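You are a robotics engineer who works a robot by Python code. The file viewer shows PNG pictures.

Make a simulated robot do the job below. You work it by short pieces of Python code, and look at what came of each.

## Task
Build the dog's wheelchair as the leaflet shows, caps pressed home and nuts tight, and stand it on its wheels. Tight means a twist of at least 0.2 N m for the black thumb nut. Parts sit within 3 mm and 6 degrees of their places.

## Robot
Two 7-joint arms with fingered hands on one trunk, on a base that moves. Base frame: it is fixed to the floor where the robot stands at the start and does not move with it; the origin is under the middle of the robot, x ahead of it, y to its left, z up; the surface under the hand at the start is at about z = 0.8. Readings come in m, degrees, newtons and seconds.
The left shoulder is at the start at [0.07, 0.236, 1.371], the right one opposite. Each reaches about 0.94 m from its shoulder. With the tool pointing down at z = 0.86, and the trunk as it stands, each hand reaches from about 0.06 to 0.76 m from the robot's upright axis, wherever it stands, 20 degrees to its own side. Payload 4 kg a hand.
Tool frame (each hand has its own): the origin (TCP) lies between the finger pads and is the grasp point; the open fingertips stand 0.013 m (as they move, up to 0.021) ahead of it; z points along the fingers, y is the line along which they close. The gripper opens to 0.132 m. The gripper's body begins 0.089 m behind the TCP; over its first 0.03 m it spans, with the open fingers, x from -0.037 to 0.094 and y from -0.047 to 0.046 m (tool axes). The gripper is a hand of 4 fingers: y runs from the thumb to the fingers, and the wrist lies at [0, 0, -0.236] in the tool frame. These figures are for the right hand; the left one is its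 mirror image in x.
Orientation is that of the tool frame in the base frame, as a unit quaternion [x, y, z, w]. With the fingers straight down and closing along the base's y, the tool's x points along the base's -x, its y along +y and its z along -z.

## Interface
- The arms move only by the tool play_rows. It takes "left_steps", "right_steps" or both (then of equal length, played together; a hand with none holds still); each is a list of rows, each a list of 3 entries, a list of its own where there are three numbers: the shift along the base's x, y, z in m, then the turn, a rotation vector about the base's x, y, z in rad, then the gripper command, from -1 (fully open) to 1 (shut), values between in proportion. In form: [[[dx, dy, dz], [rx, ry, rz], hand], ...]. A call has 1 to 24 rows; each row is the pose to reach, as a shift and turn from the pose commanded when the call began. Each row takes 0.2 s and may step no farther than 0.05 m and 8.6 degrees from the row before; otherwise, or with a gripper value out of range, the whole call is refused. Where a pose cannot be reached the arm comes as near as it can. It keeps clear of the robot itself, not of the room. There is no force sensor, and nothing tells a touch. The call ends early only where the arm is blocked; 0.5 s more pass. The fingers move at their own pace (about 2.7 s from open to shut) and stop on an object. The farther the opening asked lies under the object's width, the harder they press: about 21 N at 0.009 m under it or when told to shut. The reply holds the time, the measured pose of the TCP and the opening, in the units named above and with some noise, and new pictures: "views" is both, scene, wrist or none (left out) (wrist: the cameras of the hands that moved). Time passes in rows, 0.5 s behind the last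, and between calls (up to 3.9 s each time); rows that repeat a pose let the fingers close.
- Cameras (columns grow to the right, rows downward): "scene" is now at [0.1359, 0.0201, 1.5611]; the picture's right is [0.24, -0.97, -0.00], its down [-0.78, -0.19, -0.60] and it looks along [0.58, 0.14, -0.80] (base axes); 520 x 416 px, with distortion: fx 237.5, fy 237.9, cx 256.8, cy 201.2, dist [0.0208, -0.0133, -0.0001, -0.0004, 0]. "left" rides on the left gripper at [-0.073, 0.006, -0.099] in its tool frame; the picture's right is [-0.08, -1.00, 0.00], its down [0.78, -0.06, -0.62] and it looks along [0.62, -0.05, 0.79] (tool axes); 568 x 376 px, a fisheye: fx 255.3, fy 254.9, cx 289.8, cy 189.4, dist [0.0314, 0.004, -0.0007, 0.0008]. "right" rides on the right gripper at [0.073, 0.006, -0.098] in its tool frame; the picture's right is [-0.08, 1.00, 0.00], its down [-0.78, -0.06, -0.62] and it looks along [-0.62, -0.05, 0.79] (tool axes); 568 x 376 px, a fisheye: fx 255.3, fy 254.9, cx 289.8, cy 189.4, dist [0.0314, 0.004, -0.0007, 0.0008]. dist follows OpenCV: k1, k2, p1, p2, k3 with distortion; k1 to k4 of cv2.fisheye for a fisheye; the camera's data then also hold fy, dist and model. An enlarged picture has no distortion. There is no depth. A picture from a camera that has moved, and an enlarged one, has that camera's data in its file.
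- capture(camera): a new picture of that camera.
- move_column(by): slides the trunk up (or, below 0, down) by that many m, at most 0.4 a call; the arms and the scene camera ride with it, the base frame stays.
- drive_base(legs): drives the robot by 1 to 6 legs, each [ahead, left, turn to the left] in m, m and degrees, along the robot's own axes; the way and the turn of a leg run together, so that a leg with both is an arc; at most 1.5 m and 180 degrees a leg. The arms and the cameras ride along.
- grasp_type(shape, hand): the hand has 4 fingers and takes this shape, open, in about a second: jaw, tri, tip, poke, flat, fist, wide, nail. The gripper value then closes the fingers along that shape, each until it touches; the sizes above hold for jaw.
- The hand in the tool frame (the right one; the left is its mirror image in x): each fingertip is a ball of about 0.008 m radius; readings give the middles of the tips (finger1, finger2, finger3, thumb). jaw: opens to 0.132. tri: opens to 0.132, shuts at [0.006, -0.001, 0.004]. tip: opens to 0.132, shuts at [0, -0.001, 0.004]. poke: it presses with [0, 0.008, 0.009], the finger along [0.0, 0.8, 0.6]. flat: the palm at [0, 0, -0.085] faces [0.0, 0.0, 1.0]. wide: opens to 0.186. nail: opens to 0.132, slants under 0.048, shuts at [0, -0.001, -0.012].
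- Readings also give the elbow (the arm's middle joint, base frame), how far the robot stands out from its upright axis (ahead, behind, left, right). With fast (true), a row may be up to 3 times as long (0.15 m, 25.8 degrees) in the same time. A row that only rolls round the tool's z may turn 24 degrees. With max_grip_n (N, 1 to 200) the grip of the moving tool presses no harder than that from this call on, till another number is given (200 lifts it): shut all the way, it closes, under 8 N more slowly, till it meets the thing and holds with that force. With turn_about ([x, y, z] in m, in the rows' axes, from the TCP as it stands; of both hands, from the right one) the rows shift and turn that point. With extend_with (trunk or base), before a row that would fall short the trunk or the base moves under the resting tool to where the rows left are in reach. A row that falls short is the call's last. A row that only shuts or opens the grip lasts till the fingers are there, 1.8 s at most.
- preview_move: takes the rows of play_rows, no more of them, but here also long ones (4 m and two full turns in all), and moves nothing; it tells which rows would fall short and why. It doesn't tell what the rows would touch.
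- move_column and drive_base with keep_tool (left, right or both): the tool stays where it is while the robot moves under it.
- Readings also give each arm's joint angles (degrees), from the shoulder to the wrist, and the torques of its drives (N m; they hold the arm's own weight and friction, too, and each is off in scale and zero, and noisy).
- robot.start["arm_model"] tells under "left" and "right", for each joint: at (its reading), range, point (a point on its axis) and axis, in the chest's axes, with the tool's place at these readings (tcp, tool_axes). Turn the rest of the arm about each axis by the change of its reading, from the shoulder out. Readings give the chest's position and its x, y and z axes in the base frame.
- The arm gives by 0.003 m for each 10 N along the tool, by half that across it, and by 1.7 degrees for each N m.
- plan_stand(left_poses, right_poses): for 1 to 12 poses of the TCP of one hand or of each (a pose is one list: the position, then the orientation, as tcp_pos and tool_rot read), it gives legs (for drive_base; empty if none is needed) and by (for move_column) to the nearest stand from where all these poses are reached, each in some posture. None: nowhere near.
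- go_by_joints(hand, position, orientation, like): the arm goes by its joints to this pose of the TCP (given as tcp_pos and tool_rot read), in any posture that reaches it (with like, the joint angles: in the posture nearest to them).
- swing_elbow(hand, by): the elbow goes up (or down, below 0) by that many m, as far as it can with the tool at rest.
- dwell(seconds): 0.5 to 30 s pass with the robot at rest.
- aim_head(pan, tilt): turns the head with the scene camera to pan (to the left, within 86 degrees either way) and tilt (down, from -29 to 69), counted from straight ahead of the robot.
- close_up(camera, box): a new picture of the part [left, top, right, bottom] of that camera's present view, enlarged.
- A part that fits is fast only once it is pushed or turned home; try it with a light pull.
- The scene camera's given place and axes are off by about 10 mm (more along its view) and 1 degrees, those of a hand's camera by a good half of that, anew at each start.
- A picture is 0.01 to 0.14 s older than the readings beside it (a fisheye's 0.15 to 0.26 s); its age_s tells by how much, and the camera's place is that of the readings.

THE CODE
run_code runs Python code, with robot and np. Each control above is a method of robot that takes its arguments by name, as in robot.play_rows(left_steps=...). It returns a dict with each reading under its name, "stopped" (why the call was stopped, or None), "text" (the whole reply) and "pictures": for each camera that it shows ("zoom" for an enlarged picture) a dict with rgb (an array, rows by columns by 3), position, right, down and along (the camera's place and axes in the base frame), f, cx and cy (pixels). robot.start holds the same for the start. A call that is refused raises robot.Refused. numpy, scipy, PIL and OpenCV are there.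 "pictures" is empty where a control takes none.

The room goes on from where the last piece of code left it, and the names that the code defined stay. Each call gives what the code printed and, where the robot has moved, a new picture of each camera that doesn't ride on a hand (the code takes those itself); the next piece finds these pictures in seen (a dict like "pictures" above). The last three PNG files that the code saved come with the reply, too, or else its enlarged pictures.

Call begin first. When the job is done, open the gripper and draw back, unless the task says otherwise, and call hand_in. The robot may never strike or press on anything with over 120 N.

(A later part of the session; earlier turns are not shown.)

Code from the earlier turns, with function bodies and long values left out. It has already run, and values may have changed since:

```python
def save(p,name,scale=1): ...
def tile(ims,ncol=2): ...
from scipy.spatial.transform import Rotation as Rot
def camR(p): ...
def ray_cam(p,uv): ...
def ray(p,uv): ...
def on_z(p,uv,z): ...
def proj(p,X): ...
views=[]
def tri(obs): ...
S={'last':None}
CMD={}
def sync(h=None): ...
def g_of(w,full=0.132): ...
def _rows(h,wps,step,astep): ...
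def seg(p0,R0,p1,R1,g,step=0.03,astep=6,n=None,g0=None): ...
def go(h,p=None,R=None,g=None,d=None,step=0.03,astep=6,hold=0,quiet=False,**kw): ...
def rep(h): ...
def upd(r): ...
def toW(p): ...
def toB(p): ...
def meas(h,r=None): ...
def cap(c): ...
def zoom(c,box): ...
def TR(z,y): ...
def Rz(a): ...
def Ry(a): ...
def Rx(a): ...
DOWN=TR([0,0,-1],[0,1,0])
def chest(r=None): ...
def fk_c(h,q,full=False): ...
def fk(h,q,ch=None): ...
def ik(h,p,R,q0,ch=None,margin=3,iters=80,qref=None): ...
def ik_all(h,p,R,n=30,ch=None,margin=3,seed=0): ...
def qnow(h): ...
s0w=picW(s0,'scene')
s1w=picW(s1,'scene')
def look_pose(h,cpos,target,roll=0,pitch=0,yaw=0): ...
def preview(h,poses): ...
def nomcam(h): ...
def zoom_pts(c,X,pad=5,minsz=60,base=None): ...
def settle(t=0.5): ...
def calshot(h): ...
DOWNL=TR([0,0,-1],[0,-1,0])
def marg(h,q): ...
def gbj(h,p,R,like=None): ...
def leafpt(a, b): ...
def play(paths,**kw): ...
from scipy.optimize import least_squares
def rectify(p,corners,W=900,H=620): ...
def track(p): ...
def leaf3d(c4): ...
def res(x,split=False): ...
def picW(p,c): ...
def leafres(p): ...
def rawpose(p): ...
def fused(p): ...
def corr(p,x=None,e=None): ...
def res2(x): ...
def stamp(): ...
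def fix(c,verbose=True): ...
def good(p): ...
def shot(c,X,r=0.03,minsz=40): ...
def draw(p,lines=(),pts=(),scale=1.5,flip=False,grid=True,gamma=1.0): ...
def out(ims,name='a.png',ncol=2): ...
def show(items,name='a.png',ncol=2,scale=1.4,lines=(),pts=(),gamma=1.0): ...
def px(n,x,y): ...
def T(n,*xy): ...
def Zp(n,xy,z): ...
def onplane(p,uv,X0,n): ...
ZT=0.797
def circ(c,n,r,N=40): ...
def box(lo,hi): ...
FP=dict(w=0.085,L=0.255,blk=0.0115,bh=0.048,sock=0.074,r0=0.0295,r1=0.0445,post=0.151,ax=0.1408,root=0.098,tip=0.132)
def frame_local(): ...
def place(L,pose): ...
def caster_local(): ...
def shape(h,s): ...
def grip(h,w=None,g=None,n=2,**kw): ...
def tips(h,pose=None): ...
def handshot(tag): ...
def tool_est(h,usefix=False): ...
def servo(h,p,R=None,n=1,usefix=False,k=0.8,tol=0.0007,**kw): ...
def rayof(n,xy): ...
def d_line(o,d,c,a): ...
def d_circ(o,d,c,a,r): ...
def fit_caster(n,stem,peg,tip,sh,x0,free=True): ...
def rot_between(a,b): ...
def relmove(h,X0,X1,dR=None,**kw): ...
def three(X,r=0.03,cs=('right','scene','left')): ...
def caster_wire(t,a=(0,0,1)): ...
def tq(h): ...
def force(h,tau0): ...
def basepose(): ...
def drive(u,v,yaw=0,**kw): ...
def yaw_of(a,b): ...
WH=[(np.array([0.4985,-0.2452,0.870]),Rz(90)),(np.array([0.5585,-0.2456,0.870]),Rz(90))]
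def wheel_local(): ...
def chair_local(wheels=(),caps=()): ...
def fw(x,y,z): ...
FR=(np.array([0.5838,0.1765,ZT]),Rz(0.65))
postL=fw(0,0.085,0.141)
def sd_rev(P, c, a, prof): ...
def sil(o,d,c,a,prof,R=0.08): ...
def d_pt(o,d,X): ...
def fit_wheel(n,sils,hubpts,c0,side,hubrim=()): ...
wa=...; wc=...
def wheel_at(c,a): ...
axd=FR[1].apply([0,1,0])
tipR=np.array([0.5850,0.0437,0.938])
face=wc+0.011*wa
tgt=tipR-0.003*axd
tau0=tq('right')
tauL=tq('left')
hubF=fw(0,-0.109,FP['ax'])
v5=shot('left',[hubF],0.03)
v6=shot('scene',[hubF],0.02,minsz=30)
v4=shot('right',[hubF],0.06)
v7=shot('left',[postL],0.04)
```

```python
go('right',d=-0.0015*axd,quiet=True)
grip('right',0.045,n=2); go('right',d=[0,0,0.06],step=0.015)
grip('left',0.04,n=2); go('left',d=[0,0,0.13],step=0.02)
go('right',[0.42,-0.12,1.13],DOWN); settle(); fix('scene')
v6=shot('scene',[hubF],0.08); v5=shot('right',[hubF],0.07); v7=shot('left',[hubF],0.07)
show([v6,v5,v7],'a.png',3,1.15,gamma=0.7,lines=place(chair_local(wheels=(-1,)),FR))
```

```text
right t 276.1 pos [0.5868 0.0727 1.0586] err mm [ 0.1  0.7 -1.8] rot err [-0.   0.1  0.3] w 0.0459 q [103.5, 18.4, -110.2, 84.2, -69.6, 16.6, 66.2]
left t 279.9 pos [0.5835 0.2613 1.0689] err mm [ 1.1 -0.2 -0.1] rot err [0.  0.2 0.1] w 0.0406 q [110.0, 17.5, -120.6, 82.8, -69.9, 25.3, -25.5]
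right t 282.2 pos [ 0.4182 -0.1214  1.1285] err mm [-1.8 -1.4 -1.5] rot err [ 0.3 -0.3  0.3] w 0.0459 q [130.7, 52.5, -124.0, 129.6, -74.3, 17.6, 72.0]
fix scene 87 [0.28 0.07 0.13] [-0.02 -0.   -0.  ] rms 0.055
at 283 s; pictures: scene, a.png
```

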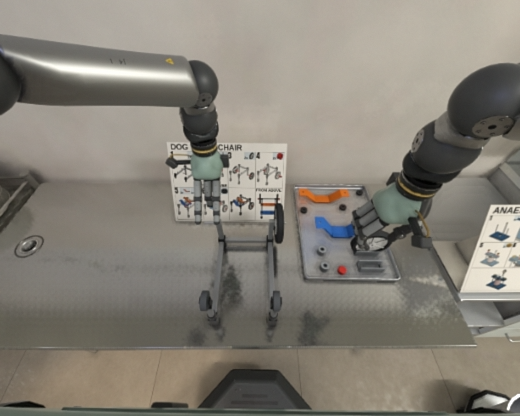

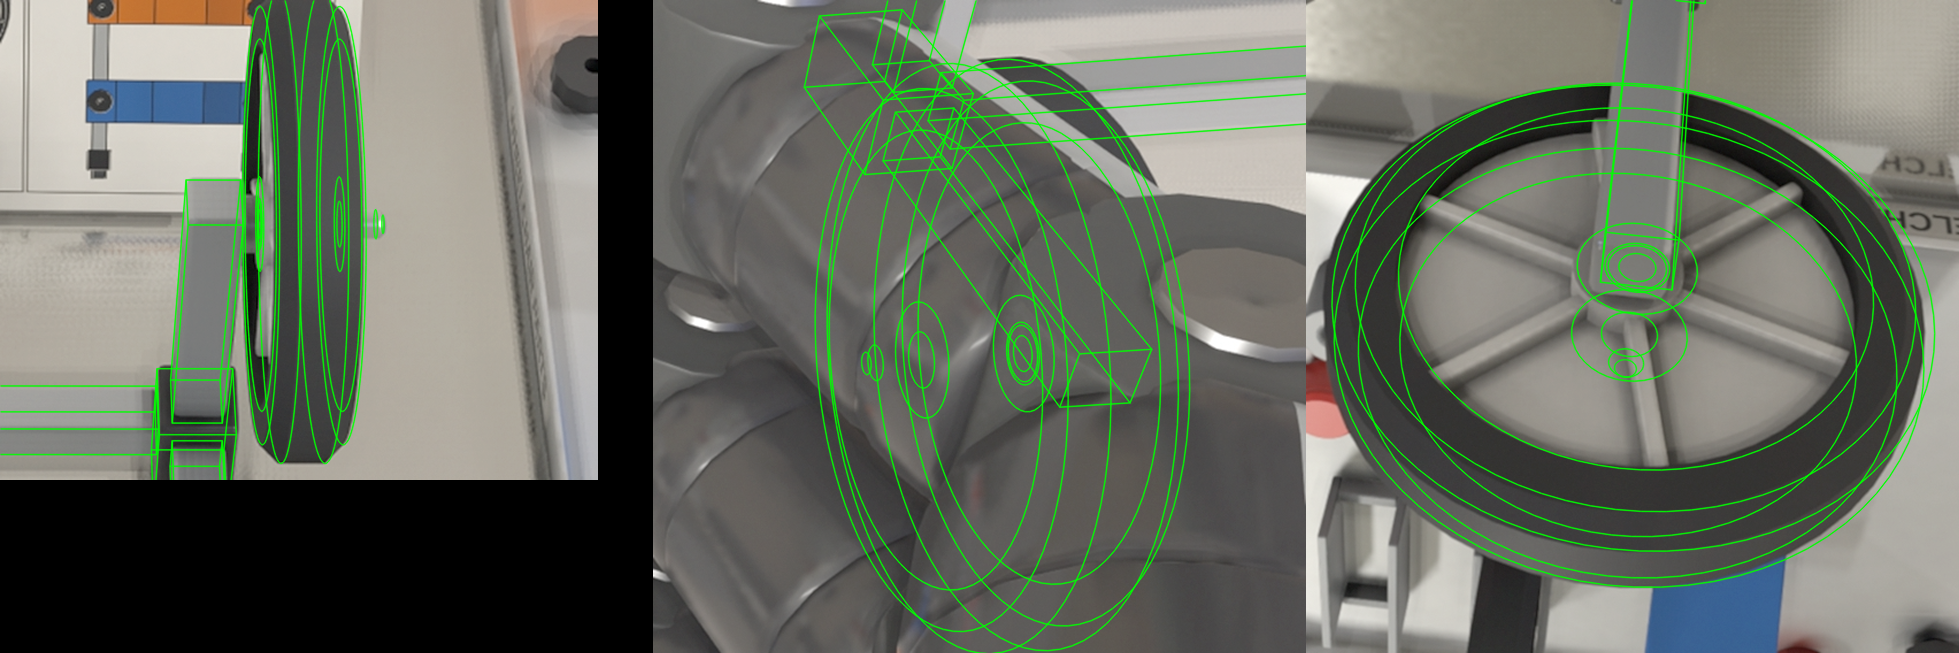

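```python
s0c=corr(s0w); s1c=corr(s1w); v3c=corr(picW(views[3],'scene'))
print('other leaflet TL',tri([(s0c,(449,214)),(v3c,(329,200))]),'BL',tri([(s0c,(393,296)),(s1c,(412,267))]), 'TL2',tri([(s1c,(436,182)),(v3c,(329,200))]))
shape('left','jaw'); grip('left',0.04,n=2)
RcL=Rz(-90)*DOWNL*Rx(-4.5)
go('left',[0.52,0.25,1.13],RcL)
go('right',[0.38,-0.10,1.20],DOWN)
print(S['last']['stands out'],toW(S['last']['right_elbow']))
```

```text
other leaflet TL (array([ 0.5995, -0.5281,  1.03  ]), array([0.0011, 0.0011])) BL (array([ 0.4214, -0.5193,  0.7937]), array([0.0024, 0.0024])) TL2 (array([ 0.5937, -0.525 ,  1.0338]), array([0.0023, 0.0023]))
left t 287.5 pos [0.5194 0.248  1.1309] err mm [-0.6 -2.   0.9] rot err [ 0.  -0.2  0.2] w 0.0404 q [119.8, 21.4, -118.0, 98.8, -70.8, 28.7, -15.2]
right t 288.6 pos [ 0.3795 -0.1005  1.1989] err mm [-0.5 -0.5 -1.1] rot err [ 0.1 -0.1  0.2] w 0.0459 q [143.1, 51.2, -120.7, 136.1, -76.2, 30.5, 79.6]
[0.592, 0.288, 0.411, 0.568] [ 0.2259 -0.3506  1.5436]
at 289 s; pictures: scene
```

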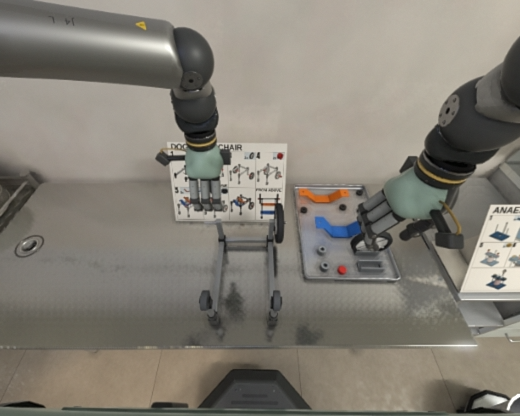

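```python
go('right',[0.36,-0.14,1.20],DOWN,quiet=True)
drive(0,-0.18)
GW2=WH[1][0]+[0,0,0.0545+0.0045]
print(preview('left',[(GW2+[0,0,0.05],RcL),(GW2,RcL),(GW2+[0,0,0.14],RcL)])['text'])
go('left',GW2+[0,0,0.14],RcL,quiet=True)
servo('left',GW2+[0,0,0.045],RcL,n=1)
v1=shot('left',[WH[1][0]+[0.0,0,0.02]],0.07); v2=shot('scene',[WH[1][0]],0.08)
show([v1,v2],'a.png',2,1.3,lines=place(wheel_local(),WH[1]),gamma=0.7)
```

```text
drive None (array([ 0.0003, -0.182 ]), 0.0)
every row is in reach
left fingertips at the last pose, as now bent (base frame): [[0.644, -0.085, 1.065], [0.638, -0.108, 1.065], [0.632, -0.13, 1.065], [0.694, -0.123, 1.063]]
left servo [ 0.5585 -0.2456  0.974 ] err [-0.5  2.2 -0.4] [-0.04 -0.02 -0.03] q [  98.7  -10.2 -123.9   63.3  -61.9   27.2  -13.8]
at 298 s; pictures: scene, a.png
```

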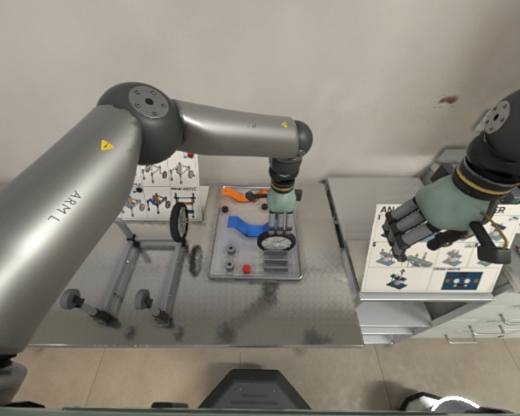

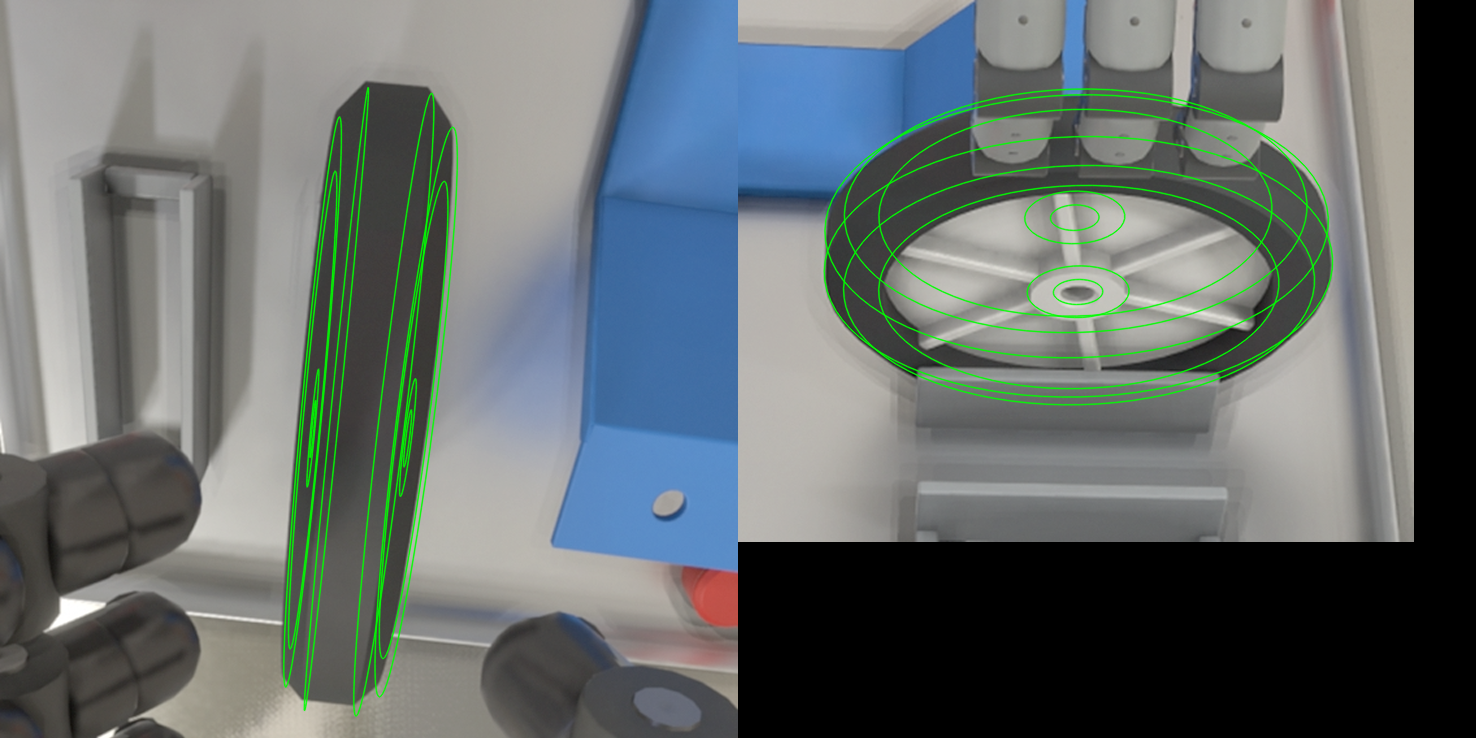

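```python
servo('left',GW2+[-0.0004,0.0005,0],RcL,step=0.015,n=1)
r=grip('left',0.008,n=3); print(r['left_gripper_width'],r['left_fingertips'])
go('left',d=[0,0,0.04],step=0.008); 
RpL=Rz(0.65)*DOWNL*Rx(-4.5)
go('left',d=[0,0,0.1],step=0.02,quiet=True)
print(preview('left',[(np.array([0.52,-0.1,1.16]),RcL),(np.array([0.52,0.0,1.16]),RpL)])['text'])
go('left',[0.52,-0.17,1.16],RcL,step=0.02,quiet=True); go('left',[0.52,0.0,1.16],RpL,step=0.02,astep=6)
settle(); v1=shot('scene',[CMD['left'][0]-[0,0,0.06]],0.1); show([v1],'a.png',1,1.2)
```

```text
left servo [ 0.5581 -0.2451  0.929 ] err [ 1.  -1.  -0.9] [0.01 0.09 0.19] q [  91.9  -12.  -123.9   56.7  -62.5   23.9  -17.3]
0.0202 [[-0.0222, 0.0167, 0.0042], [-0.0007, 0.0168, 0.0053], [0.0232, 0.0158, 0.0048], [0.0002, -0.0171, 0.0032]]
left t 304.4 pos [ 0.5596 -0.2472  0.9697] err mm [ 1.5 -2.1  0.7] rot err [-0.1 -0.1  0.2] w 0.0197 q [96.3, -10.3, -121.0, 60.7, -65.3, 24.8, -16.5]
every row is in reach
left fingertips at the last pose, as now bent (base frame): [[0.665, 0.118, 1.157], [0.687, 0.112, 1.156], [0.71, 0.107, 1.156], [0.695, 0.145, 1.155]]
left t 312.8 pos [ 0.5196 -0.0026  1.1582] err mm [-0.4 -2.6 -1.8] rot err [-0.2  0.2 -0.1] w 0.0195 q [122.7, 36.3, -115.9, 106.1, -72.9, 25.2, 68.6]
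at 313 s; pictures: scene, a.png
```

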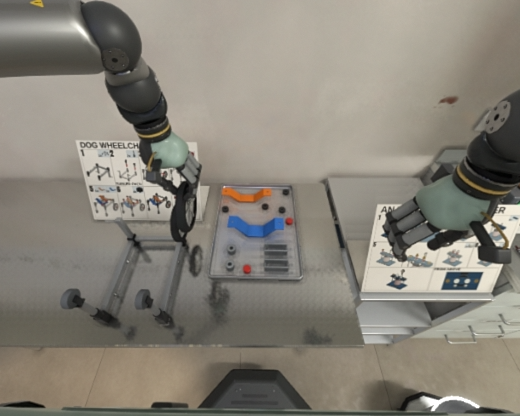

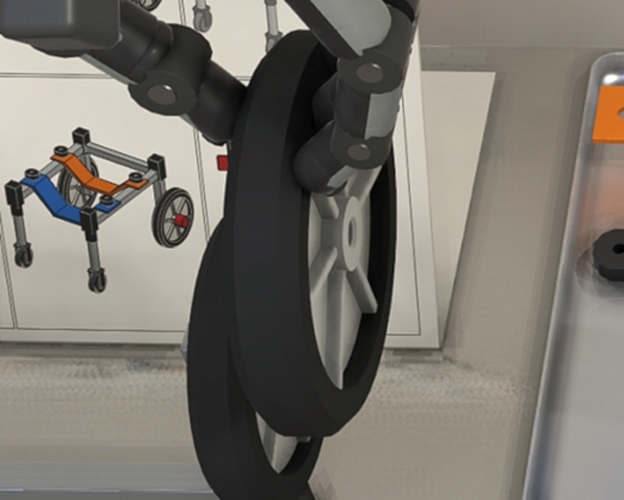

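```python
go('left',d=[0,0,0.02],quiet=True)
drive(0,0.20)
FR=(np.array([0.5838,0.1762,ZT]),Rz(0.6)); axd=FR[1].apply([0,1,0])
hubL=fw(0,(0.132+0.011+0.015),FP['ax'])
go('left',hubL+[0,0.02,0.16],RpL,step=0.02)
servo('left',hubL+[0,0,0.059],RpL,step=0.02,n=1)
RcR=Rz(90.6)*DOWN
go('right',[0.55,0.11,1.12],RcR,astep=8); go('right',[0.584,0.125,1.0],RcR); settle(); fix('scene')
v2=shot('right',[hubL],0.07); v3=shot('scene',[hubL],0.085); v4=shot('left',[hubL],0.07); v5=shot('right',[hubL,hubL-[0,0.06,0]],0.02)
v6=shot('scene',[hubL-[0,0.03,0]],0.03); v7=shot('scene',[hubF],0.05)
show([v2,v3,v4,v5,v6,v7],'a.png',3,1.15,gamma=0.7)
```

```text
drive None (array([-0.0012,  0.2   ]), -0.20000000000000107)
left t 319.8 pos [0.5798 0.3542 1.099 ] err mm [-2.4 -0.   1.2] rot err [-0.   0.   0.1] w 0.0191 q [115.6, 27.1, -121.6, 92.1, -65.4, 23.8, 65.1]
left servo [0.5821 0.3342 0.9968] err [-0.1  0.6  0.9] [-0.05 -0.    0.08] q [ 105.7   23.  -125.    88.7  -57.1   16.7   67.1]
right t 325.9 pos [0.5499 0.1106 1.119 ] err mm [-0.1  0.6 -1. ] rot err [ 0.2  0.  -0.2] w 0.0459 q [123.8, 14.7, -127.1, 96.6, -58.8, 29.0, -11.3]
right t 328.2 pos [0.5848 0.1248 0.9984] err mm [ 0.8 -0.2 -1.6] rot err [-0.   0.2 -0. ] w 0.0459 q [106.9, 9.8, -127.6, 83.0, -57.1, 20.4, -17.0]
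fix scene 71 [ 0.09 -0.02  0.18] [-0.02  0.    0.  ] rms 0.066
at 329 s; pictures: scene, a.png
```

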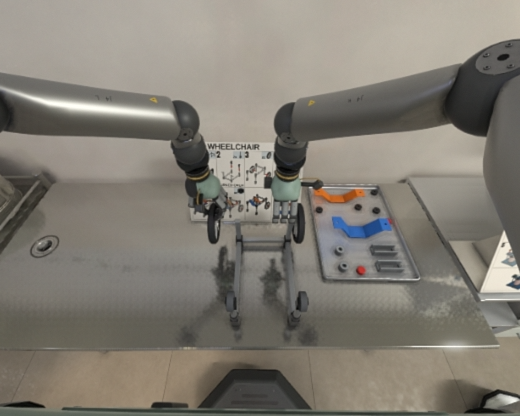

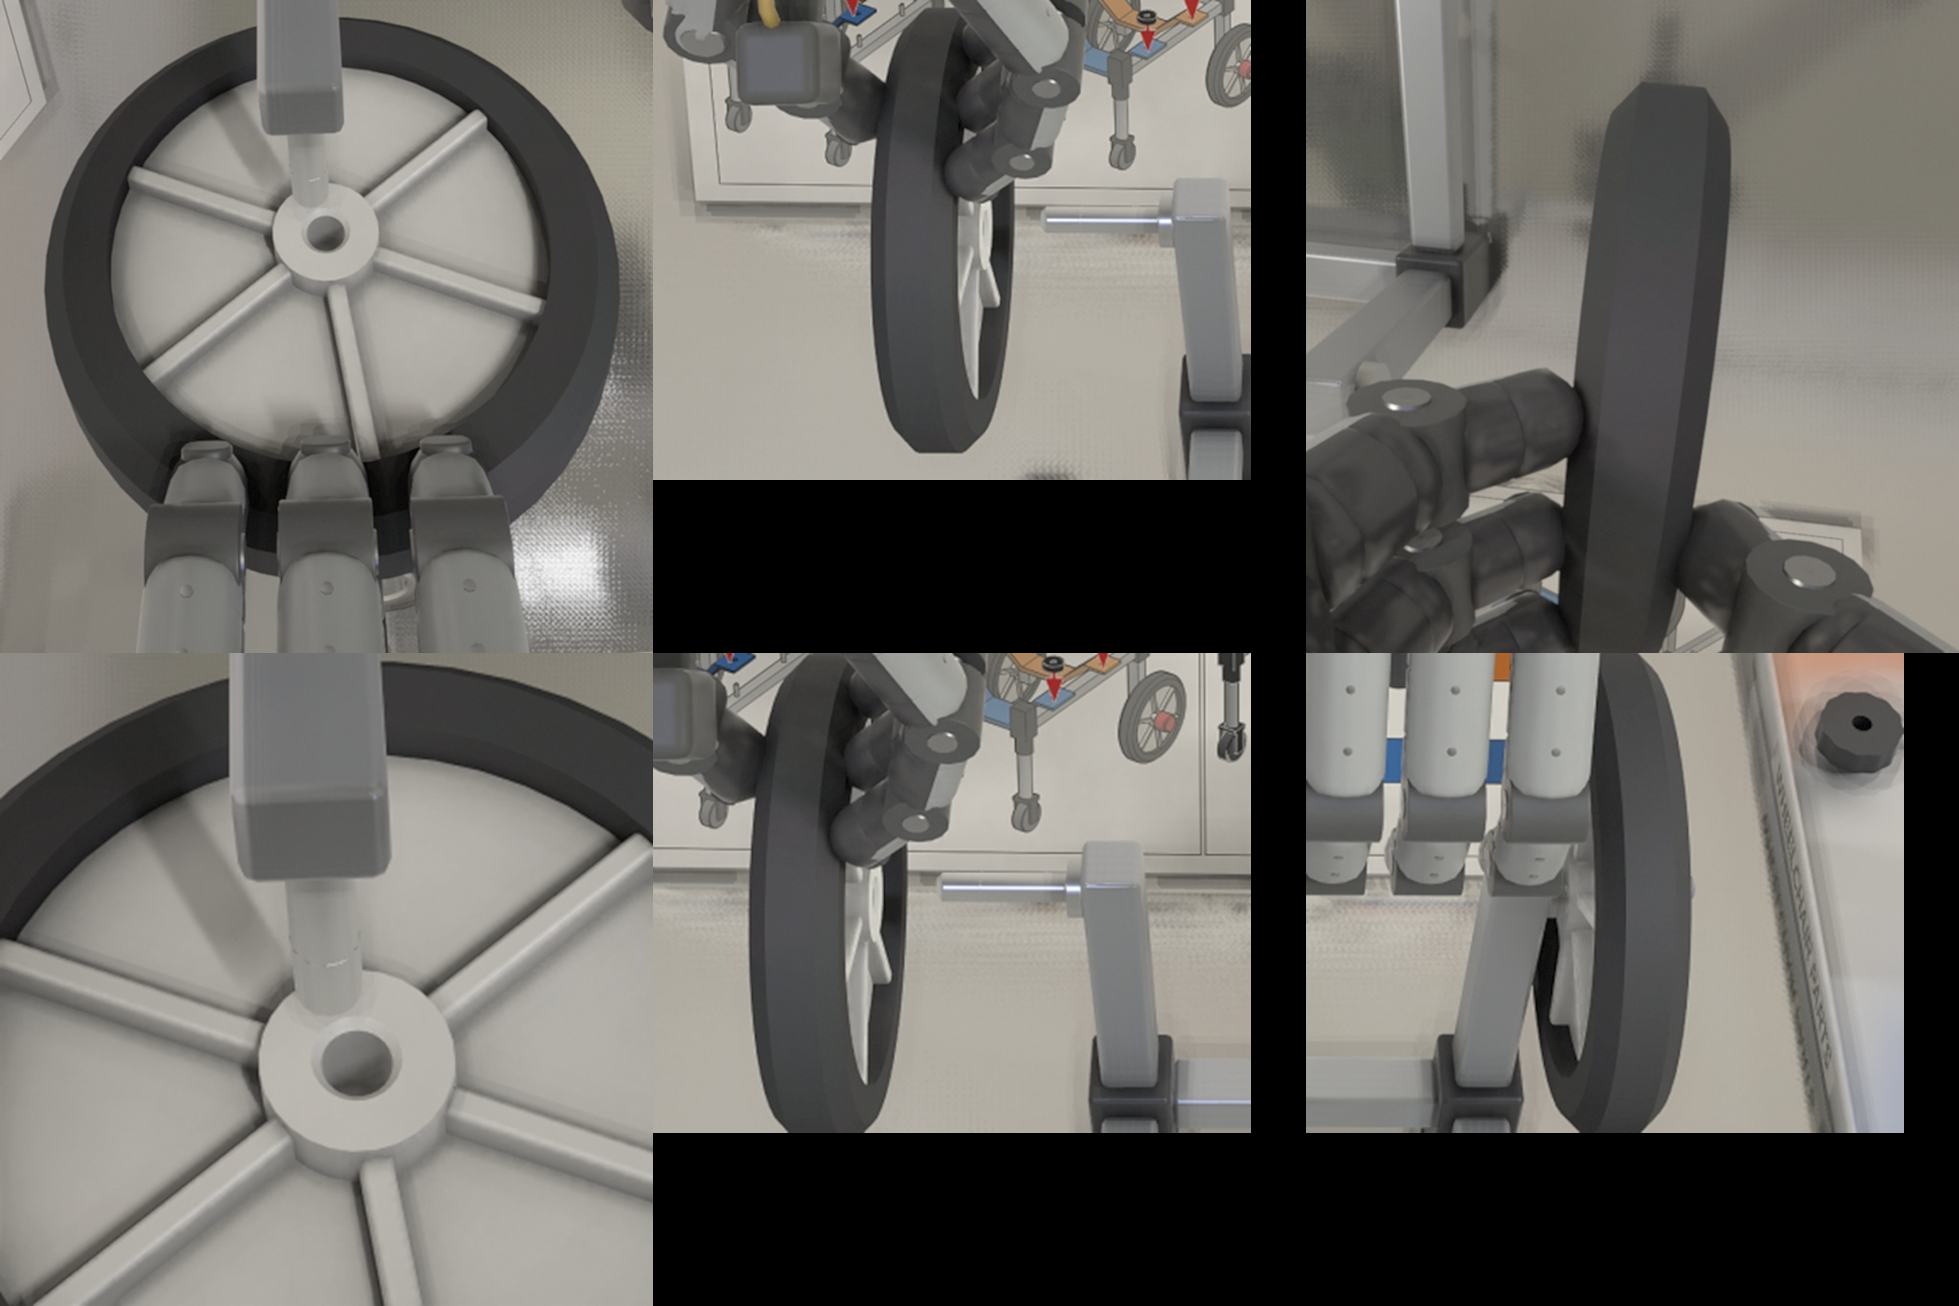

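```python
wc,wa=fit_wheel('a',[(46,290),(100,130),(220,35),(400,20),(560,135),(618,300),(570,460),(100,460),(871,260),(880,400),(900,437),(935,452),(975,440),(1002,370),(1014,240),(885,80),(905,25),(935,9),(1675,84),(1725,120),(1727,260),(1700,470),(1610,120),(1590,250),(1577,360),(1665,640),(1560,600)],[(325,232),(357,1060),(985,229),(876,898)],hubL,-1)
tipL,e=T('a',(329,995),(1042,220),(938,887)); print('tip',tipL,e,fw(0,0.1325,FP['ax']))
print('postL',T('a',(301,112),(312,838),(1200,198),(1113,864)),fw(0,0.085,0.151))
```

```text
wheel [0.5803 0.3357 0.9364] [-0.007   0.9999 -0.0082] [-0.7 -0.9  0.2  1.1 -1.2 -0.  -0.1 -0.4 -1.3 -0.  -0.5 -0.9 -0.8 -0.7 -0.4 -0.8  0.2 -0.3 -0.4 -0.1  0.1  0.  -0.6 -0.4 -0.2  0.4 -0.6  0.3 -0.
 -0.   0.7  0.1  0.1 -0.4  0.4 -0.2 -0.1  1.   0.2]
tip [0.5829 0.3078 0.9381] [0.1 0.1 0.1] [0.5824 0.3087 0.9378]
postL (array([0.5833, 0.2607, 0.9492]), array([0.1, 0.1, 0.3, 0.2])) [0.5829 0.2612 0.948 ]
at 329 s; pictures: none, as the robot has not moved
```

```python
tipL=np.array([0.5829,0.3082,0.9381])
face=wc-0.011*wa; tgt=tipL+0.003*axd+[0,0,0.0005]
relmove('left',face,tgt,rot_between(wa,axd),step=0.006,astep=2); settle(); fix('scene')
v5=shot('right',[tgt],0.018,minsz=30); v6=shot('scene',[tgt],0.02,minsz=30); v4=shot('left',[tgt],0.06)
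tgt=tipL+0.003*axd
show([v5,v6,v4],'a.png',3,1.15,gamma=0.9,lines=[circ(tgt,axd,0.0122),circ(tgt,axd,0.0055),(circ(tipL-0.002*axd,axd,0.004),(255,255,0)),(circ(tipL-0.012*axd,axd,0.004),(255,255,0))]+wheel_at(tgt+0.011*axd,axd)[2:3])
```

```text
left t 329.6 pos [0.5835 0.3188 1.0002] err mm [-1.2 -1.4  1.3] rot err [ 0.1  0.2 -0.2] w 0.019 q [105.5, 20.8, -124.1, 87.7, -58.0, 17.0, 68.2]
fix scene 55 [-0.02  0.06  0.25] [-0.02 -0.01  0.01] rms 0.07
at 330 s; pictures: scene, a.png
```

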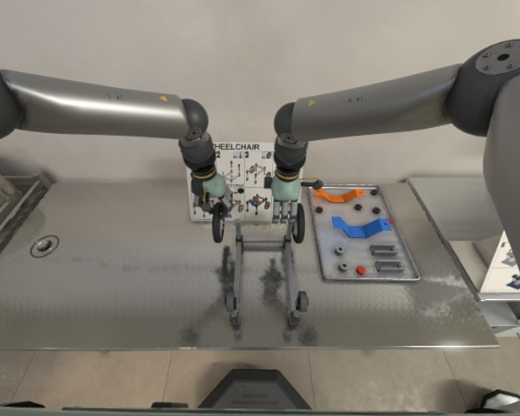

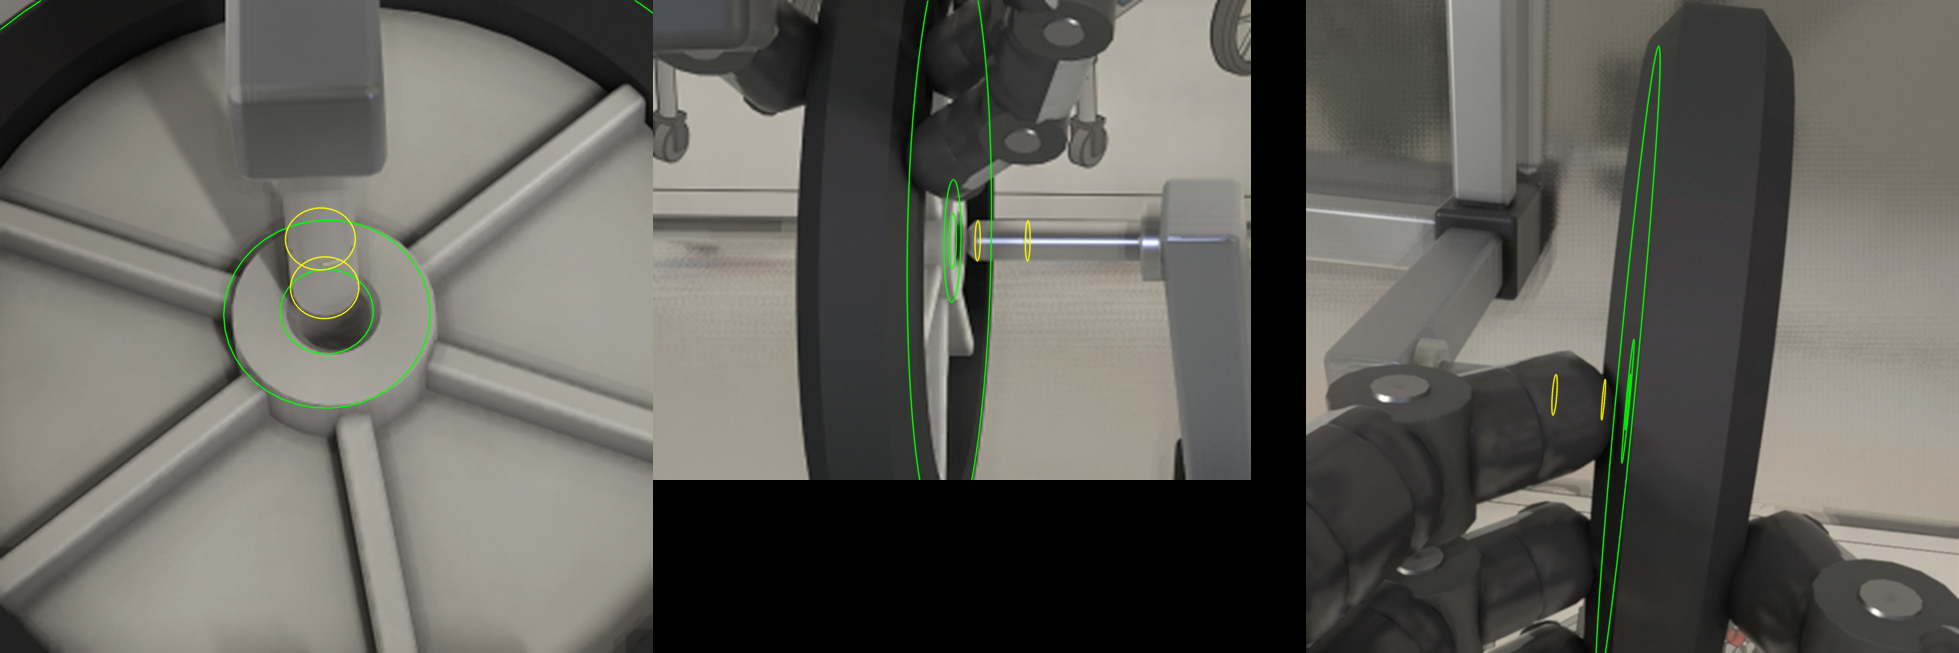

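```python
go('left',d=[0.0009,0,0],quiet=True); go('left',d=-0.002*axd,quiet=True); tau0=tq('left')
for dd in (0.004,0.006,0.008):
    go('left',d=-dd*axd,step=0.002); Fr=force('left',tau0); print('   F',Fr.round(1))
settle(); fix('scene'); hubFL=fw(0,0.109,FP['ax'])
v5=shot('right',[hubFL],0.03); v6=shot('scene',[hubFL],0.03); v4=shot('left',[hubFL],0.06)
show([v5,v6,v4],'a.png',3,1.15,gamma=0.8,lines=place(frame_local(),FR))
```

```text
left t 332.6 pos [0.5862 0.3152 0.9994] err mm [0.6 1.  0.5] rot err [ 0.2  0.2 -0.2] w 0.019 q [105.3, 20.1, -123.8, 87.0, -58.3, 17.1, 68.5]
   F [-0.5 -0.6  2.1]
left t 333.5 pos [0.5852 0.3098 1.0002] err mm [-0.5  1.6  1.3] rot err [ 0.2  0.2 -0.2] w 0.0184 q [105.1, 19.4, -123.5, 86.8, -58.4, 17.0, 69.0]
   F [-2.6  0.2  3.7]
left t 334.9 pos [0.5855 0.3008 0.9995] err mm [-0.3  0.6  0.6] rot err [ 0.1  0.2 -0.2] w 0.0183 q [104.8, 18.5, -123.0, 86.3, -58.6, 17.0, 69.5]
   F [-1.7  0.7  1.3]
fix scene 54 [0.15 0.16 0.24] [-0.02  0.01 -0.  ] rms 0.094
at 335 s; pictures: scene, a.png
```

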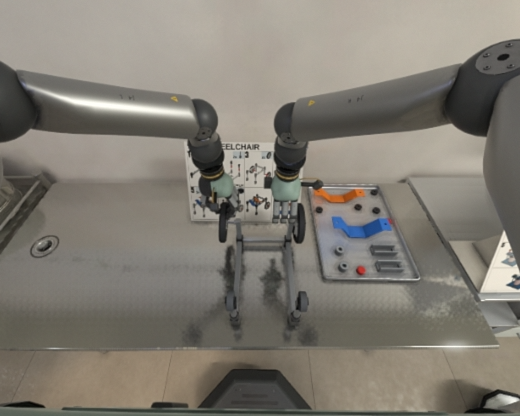

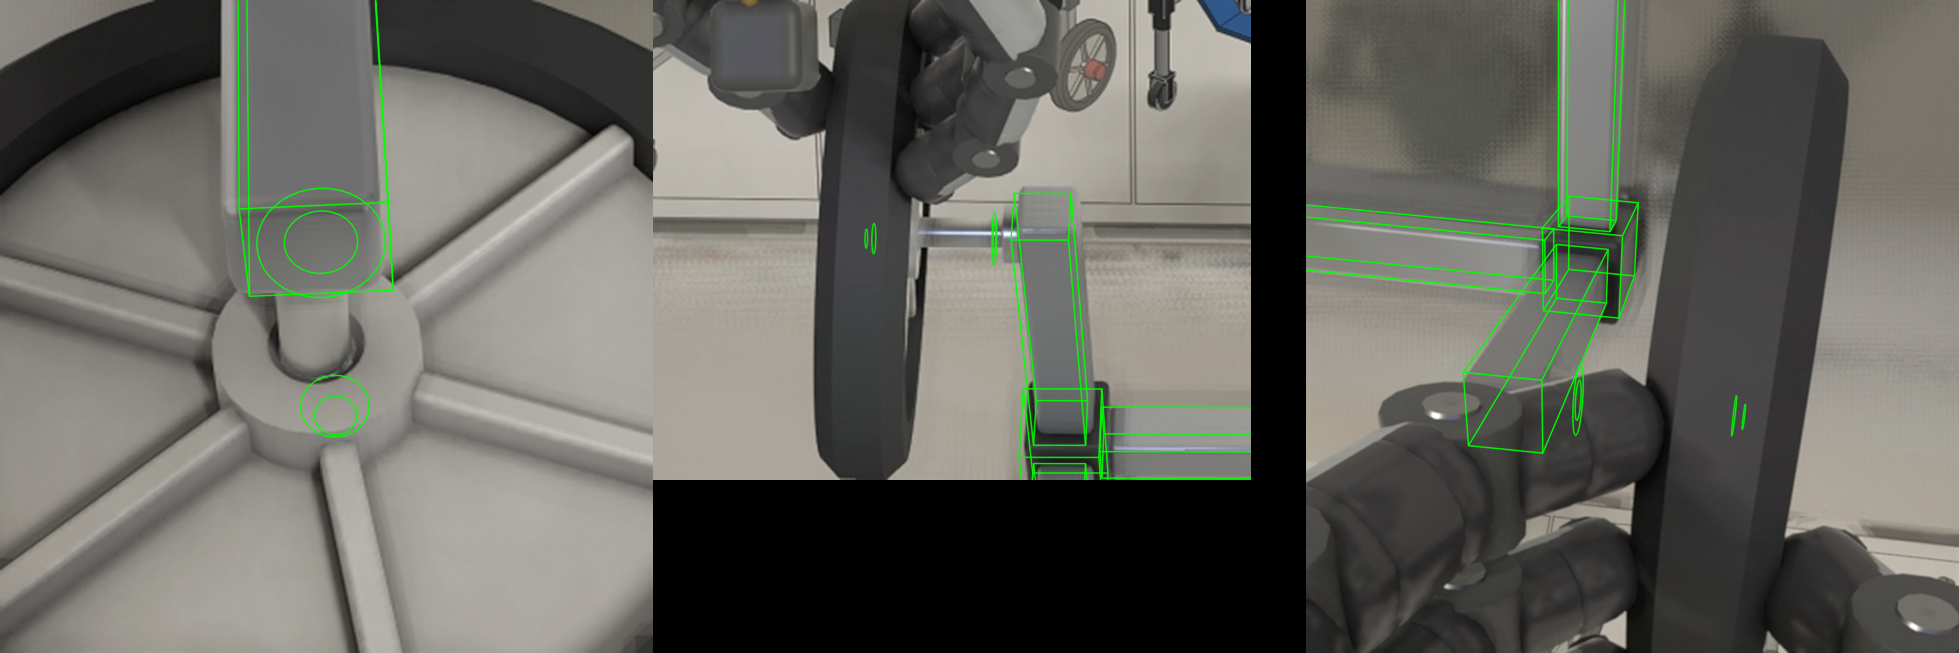

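```python
go('left',d=[0,0,-0.0008],quiet=True)
for dd in (0.005,0.005):
    go('left',d=-dd*axd,step=0.002); Fr=force('left',tau0); print('   F',Fr.round(1))
settle(); fix('scene')
v5=shot('right',[hubFL],0.03); v6=shot('scene',[hubFL],0.03); v4=shot('left',[hubFL],0.06)
show([v5,v6,v4],'a.png',3,1.15,gamma=0.8,lines=place(frame_local(),FR))
```

```text
left t 336.6 pos [0.585  0.2965 0.9995] err mm [-0.8  1.3  1.4] rot err [ 0.1  0.1 -0.2] w 0.0182 q [104.6, 17.8, -122.8, 85.9, -58.8, 17.0, 69.7]
   F [-2.7 -0.6  0.9]
left t 337.5 pos [0.5851 0.2914 0.9994] err mm [-0.8  1.2  1.3] rot err [ 0.1  0.1 -0.4] w 0.0178 q [104.4, 17.2, -122.5, 85.4, -58.9, 17.0, 70.0]
   F [-2.7 -0.3  1.9]
fix scene 58 [0.17 0.19 0.27] [-0.03  0.01  0.  ] rms 0.109
at 338 s; pictures: scene, a.png
```

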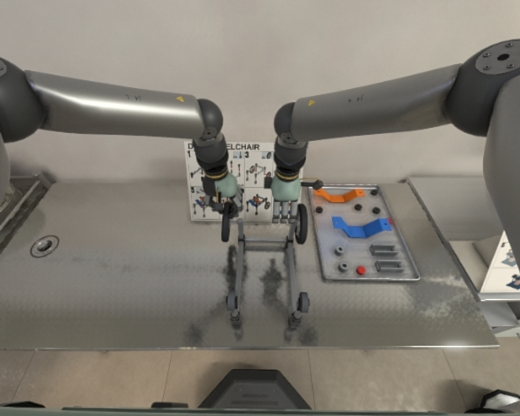

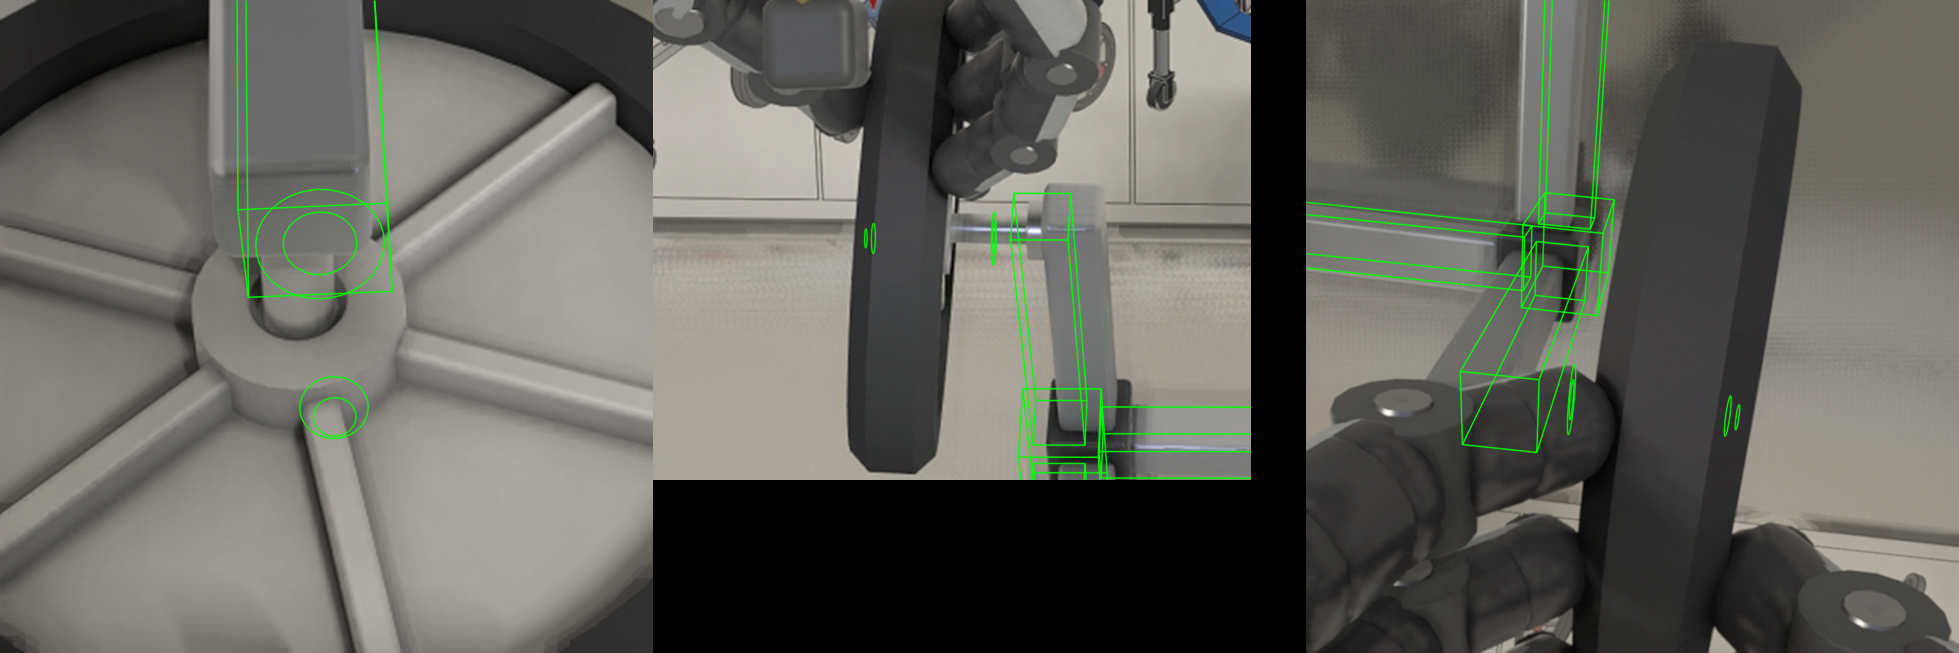

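```python
go('left',d=0.003*axd,step=0.002); settle(); fix('scene')
hubN=hubFL+[0,0.012,0]
v2=shot('right',[hubN],0.075); v3=shot('scene',[hubN],0.085); v4=shot('left',[hubN],0.07)
v5=shot('scene',[hubF+[0,0.01,0]],0.07); v6=shot('scene',[fw(-0.254,0.085,0.12)],0.07); v7=shot('scene',[fw(-0.254,-0.085,0.12)],0.07)
show([v2,v3,v4,v5,v6,v7],'a.png',3,1.15,gamma=0.8)
```

```text
left t 339.3 pos [0.5854 0.2935 0.9994] err mm [-0.4  0.3  1.3] rot err [-0.3  0.   0.1] w 0.0178 q [104.4, 18.0, -122.4, 86.1, -58.8, 16.6, 70.3]
fix scene 58 [0.21 0.18 0.17] [-0.02  0.01  0.01] rms 0.076
at 340 s; pictures: scene, a.png
```

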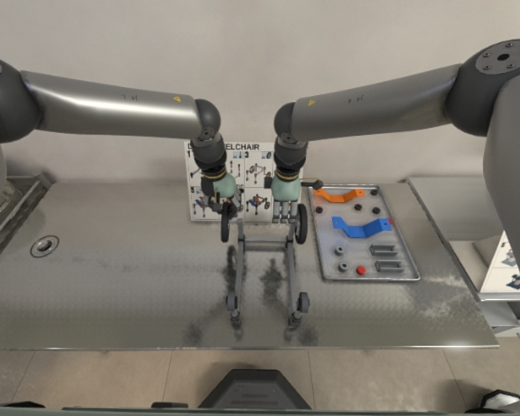

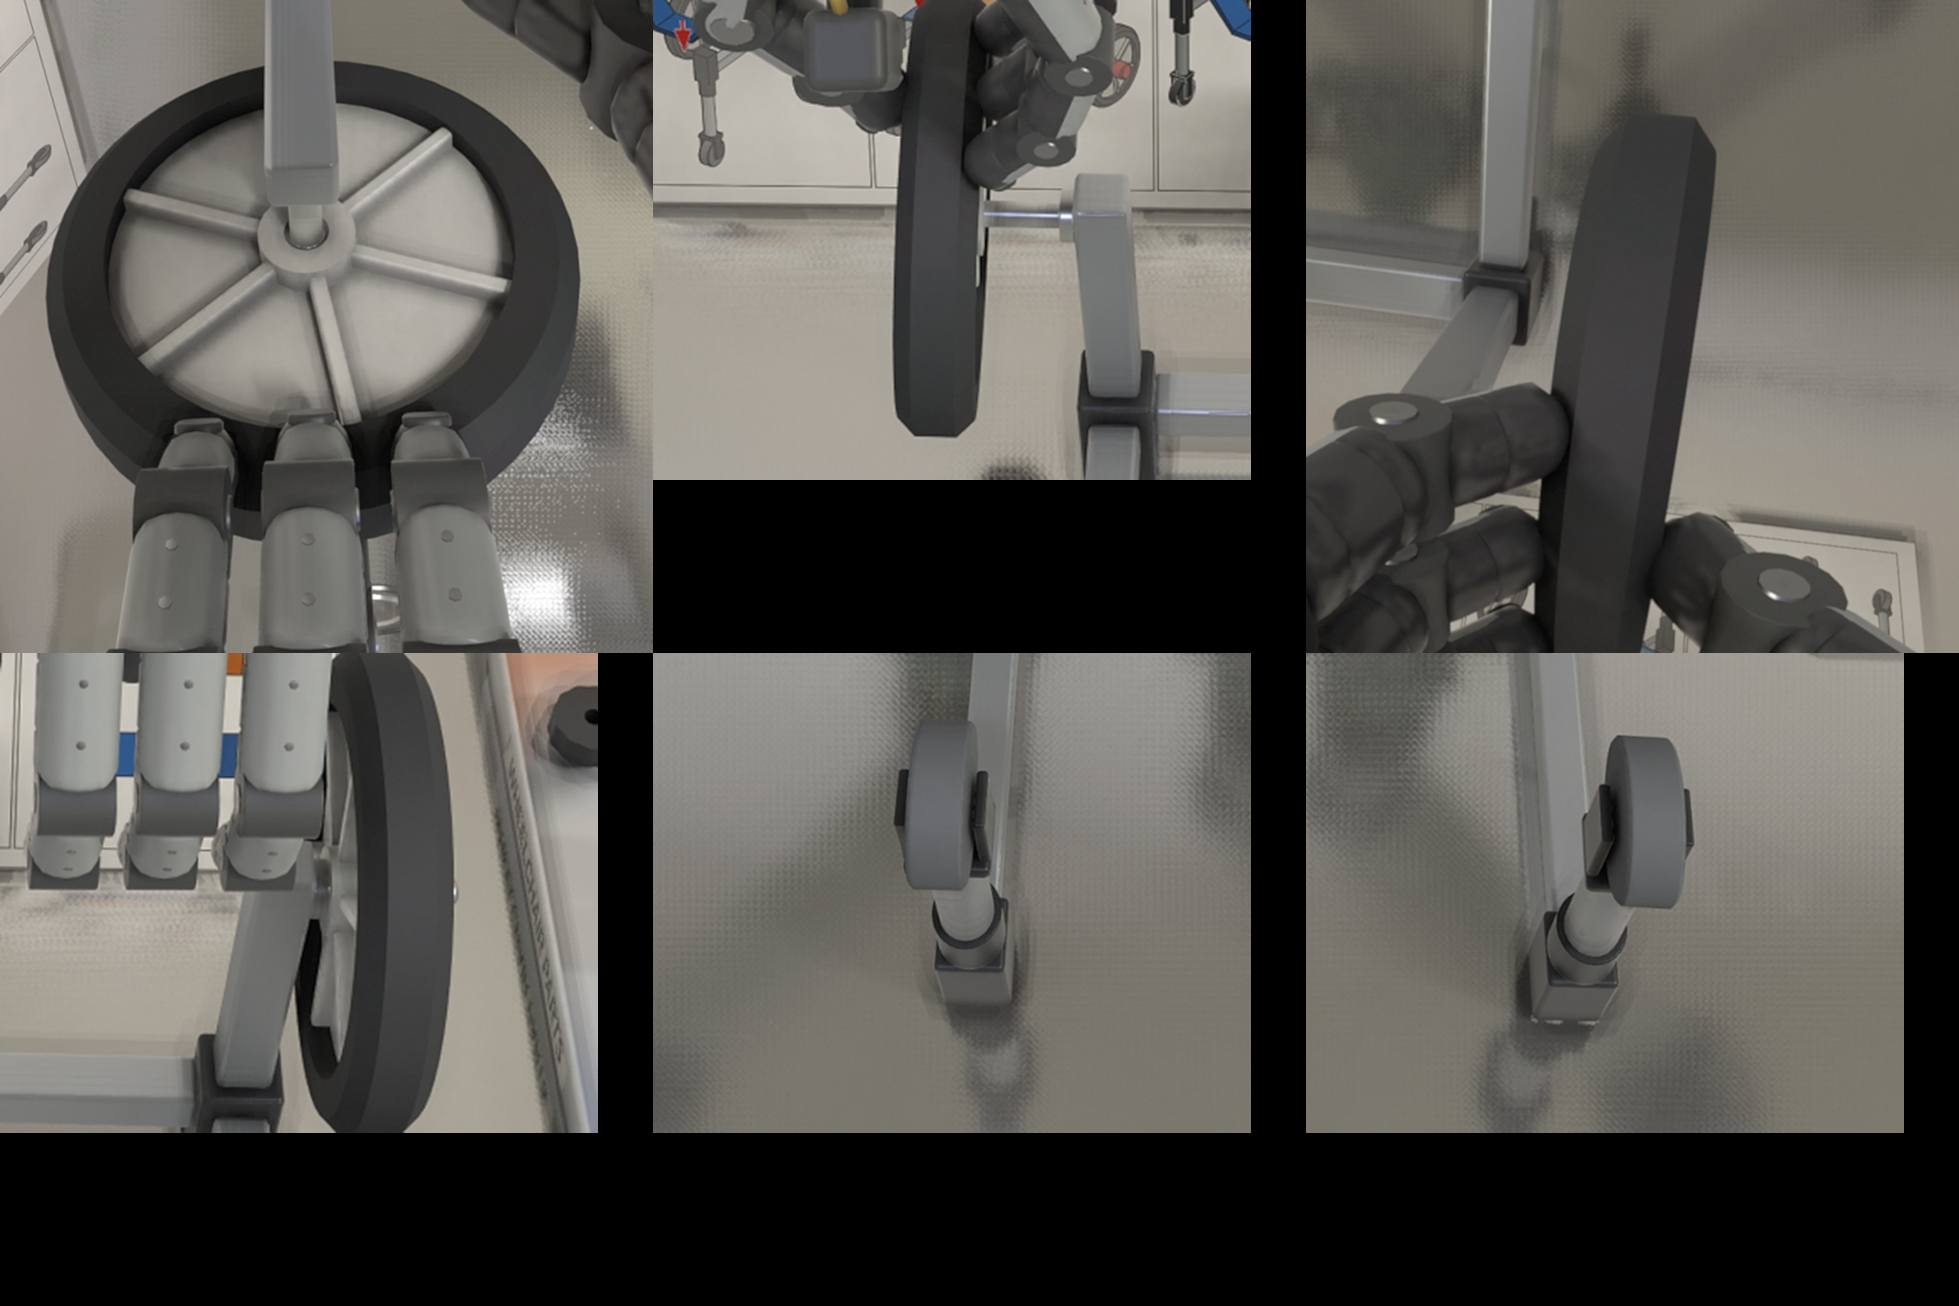

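```python
def fit_pose(n,obs,pose0,planar=False):
    O=[(rayof(n,xy),np.array(X,float)) for xy,X in obs]
    def un(x):
        if planar: return pose0[0]+np.r_[x[:2],0],Rot.from_rotvec([0,0,x[2]])*pose0[1]
        return pose0[0]+x[:3],Rot.from_rotvec(x[3:])*pose0[1]
    def f(x):
        c,R=un(x); return np.ravel([d_pt(o,d,c+R.apply(X)) for (o,d),X in O])*1000
    s=least_squares(f,np.zeros(3 if planar else 6),x_scale=1e-2,loss='soft_l1',f_scale=0.7); c,R=un(s.x)
    print('pose',c,R.as_euler('ZYX',degrees=True).round(2),'res',np.linalg.norm(s.fun.reshape(-1,3),axis=1).round(1)); return c,R
b=0.0112; h_=0.048
obs=[((302,187),(0,0.085,0.151)),((1101,193),(0,0.085,0.151)),((1078,410),(-b,0.085+b,h_)),((1157,410),(-b,0.085-b,h_)),((1084,352),(b,0.085+b,h_)),((1154,351),(b,0.085-b,h_)),
((279,1104),(-b,-0.085-b,h_)),((199,1035),(b,-0.085+b,h_)),((935,968),(-0.254-b,0.085+b,h_)),((1006,970),(-0.254-b,0.085-b,h_)),((1546,983),(-0.254-b,-0.085+b,h_)),((1619,985),(-0.254-b,-0.085-b,h_)),((1464,270),(-b,0.085-b,h_)),((1529,274),(-b,0.085+b,h_))]
fit_pose('a',obs,FR); FR=fit_pose('a',obs,FR,True)
wc,wa=fit_wheel('a',[(47,290),(90,170),(200,85),(370,63),(510,135),(579,280),(535,420),(90,430),(893,330),(897,410),(935,436),(974,412),(983,320),(898,180),(912,20),(1665,115),(1714,152),(1700,300),(1680,440),(1605,150),(1575,260),(1555,370),(1642,640),(1536,600)],[(305,231)],hubN,-1)
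axd=FR[1].apply([0,1,0]); print('axle dir',axd,'wheel in frame',FR[1].inv().apply(wc-FR[0]),FR[1].inv().apply(wa))
show([v2,v3,v4,v5,v6,v7],'b.png',3,1.0,gamma=0.8,lines=wheel_at(wc,wa)+place(chair_local(wheels=(-1,)),FR))
```

```text
pose [0.5832 0.168  0.799 ] [-0.88 -0.03  0.16] res [0.5 0.4 0.4 2.7 0.4 0.6 1.1 0.4 0.4 1.1 1.5 0.4 0.4 1.8]
pose [0.584  0.1679 0.797 ] [-0.88  0.    0.  ] res [1.4 0.9 0.9 2.8 0.2 1.1 0.8 0.5 0.7 1.1 1.3 0.8 0.8 2.1]
wheel [0.5853 0.2993 0.9375] [-0.0317  0.9959  0.0844] [-0.6 -0.3  0.1  0.4 -1.   0.2 -1.2 -1.  -0.4 -0.8 -1.  -0.5  0.1 -0.3 -0.  -0.  -0.5 -0.1  0.1 -1.  -0.7 -0.2 -0.6 -0.2  0.3 -0.2 -0.2]
axle dir [0.0153 0.9999 0.    ] wheel in frame [-0.0007  0.1314  0.1405] [-0.047   0.9953  0.0844]
at 340 s; pictures: b.png
```

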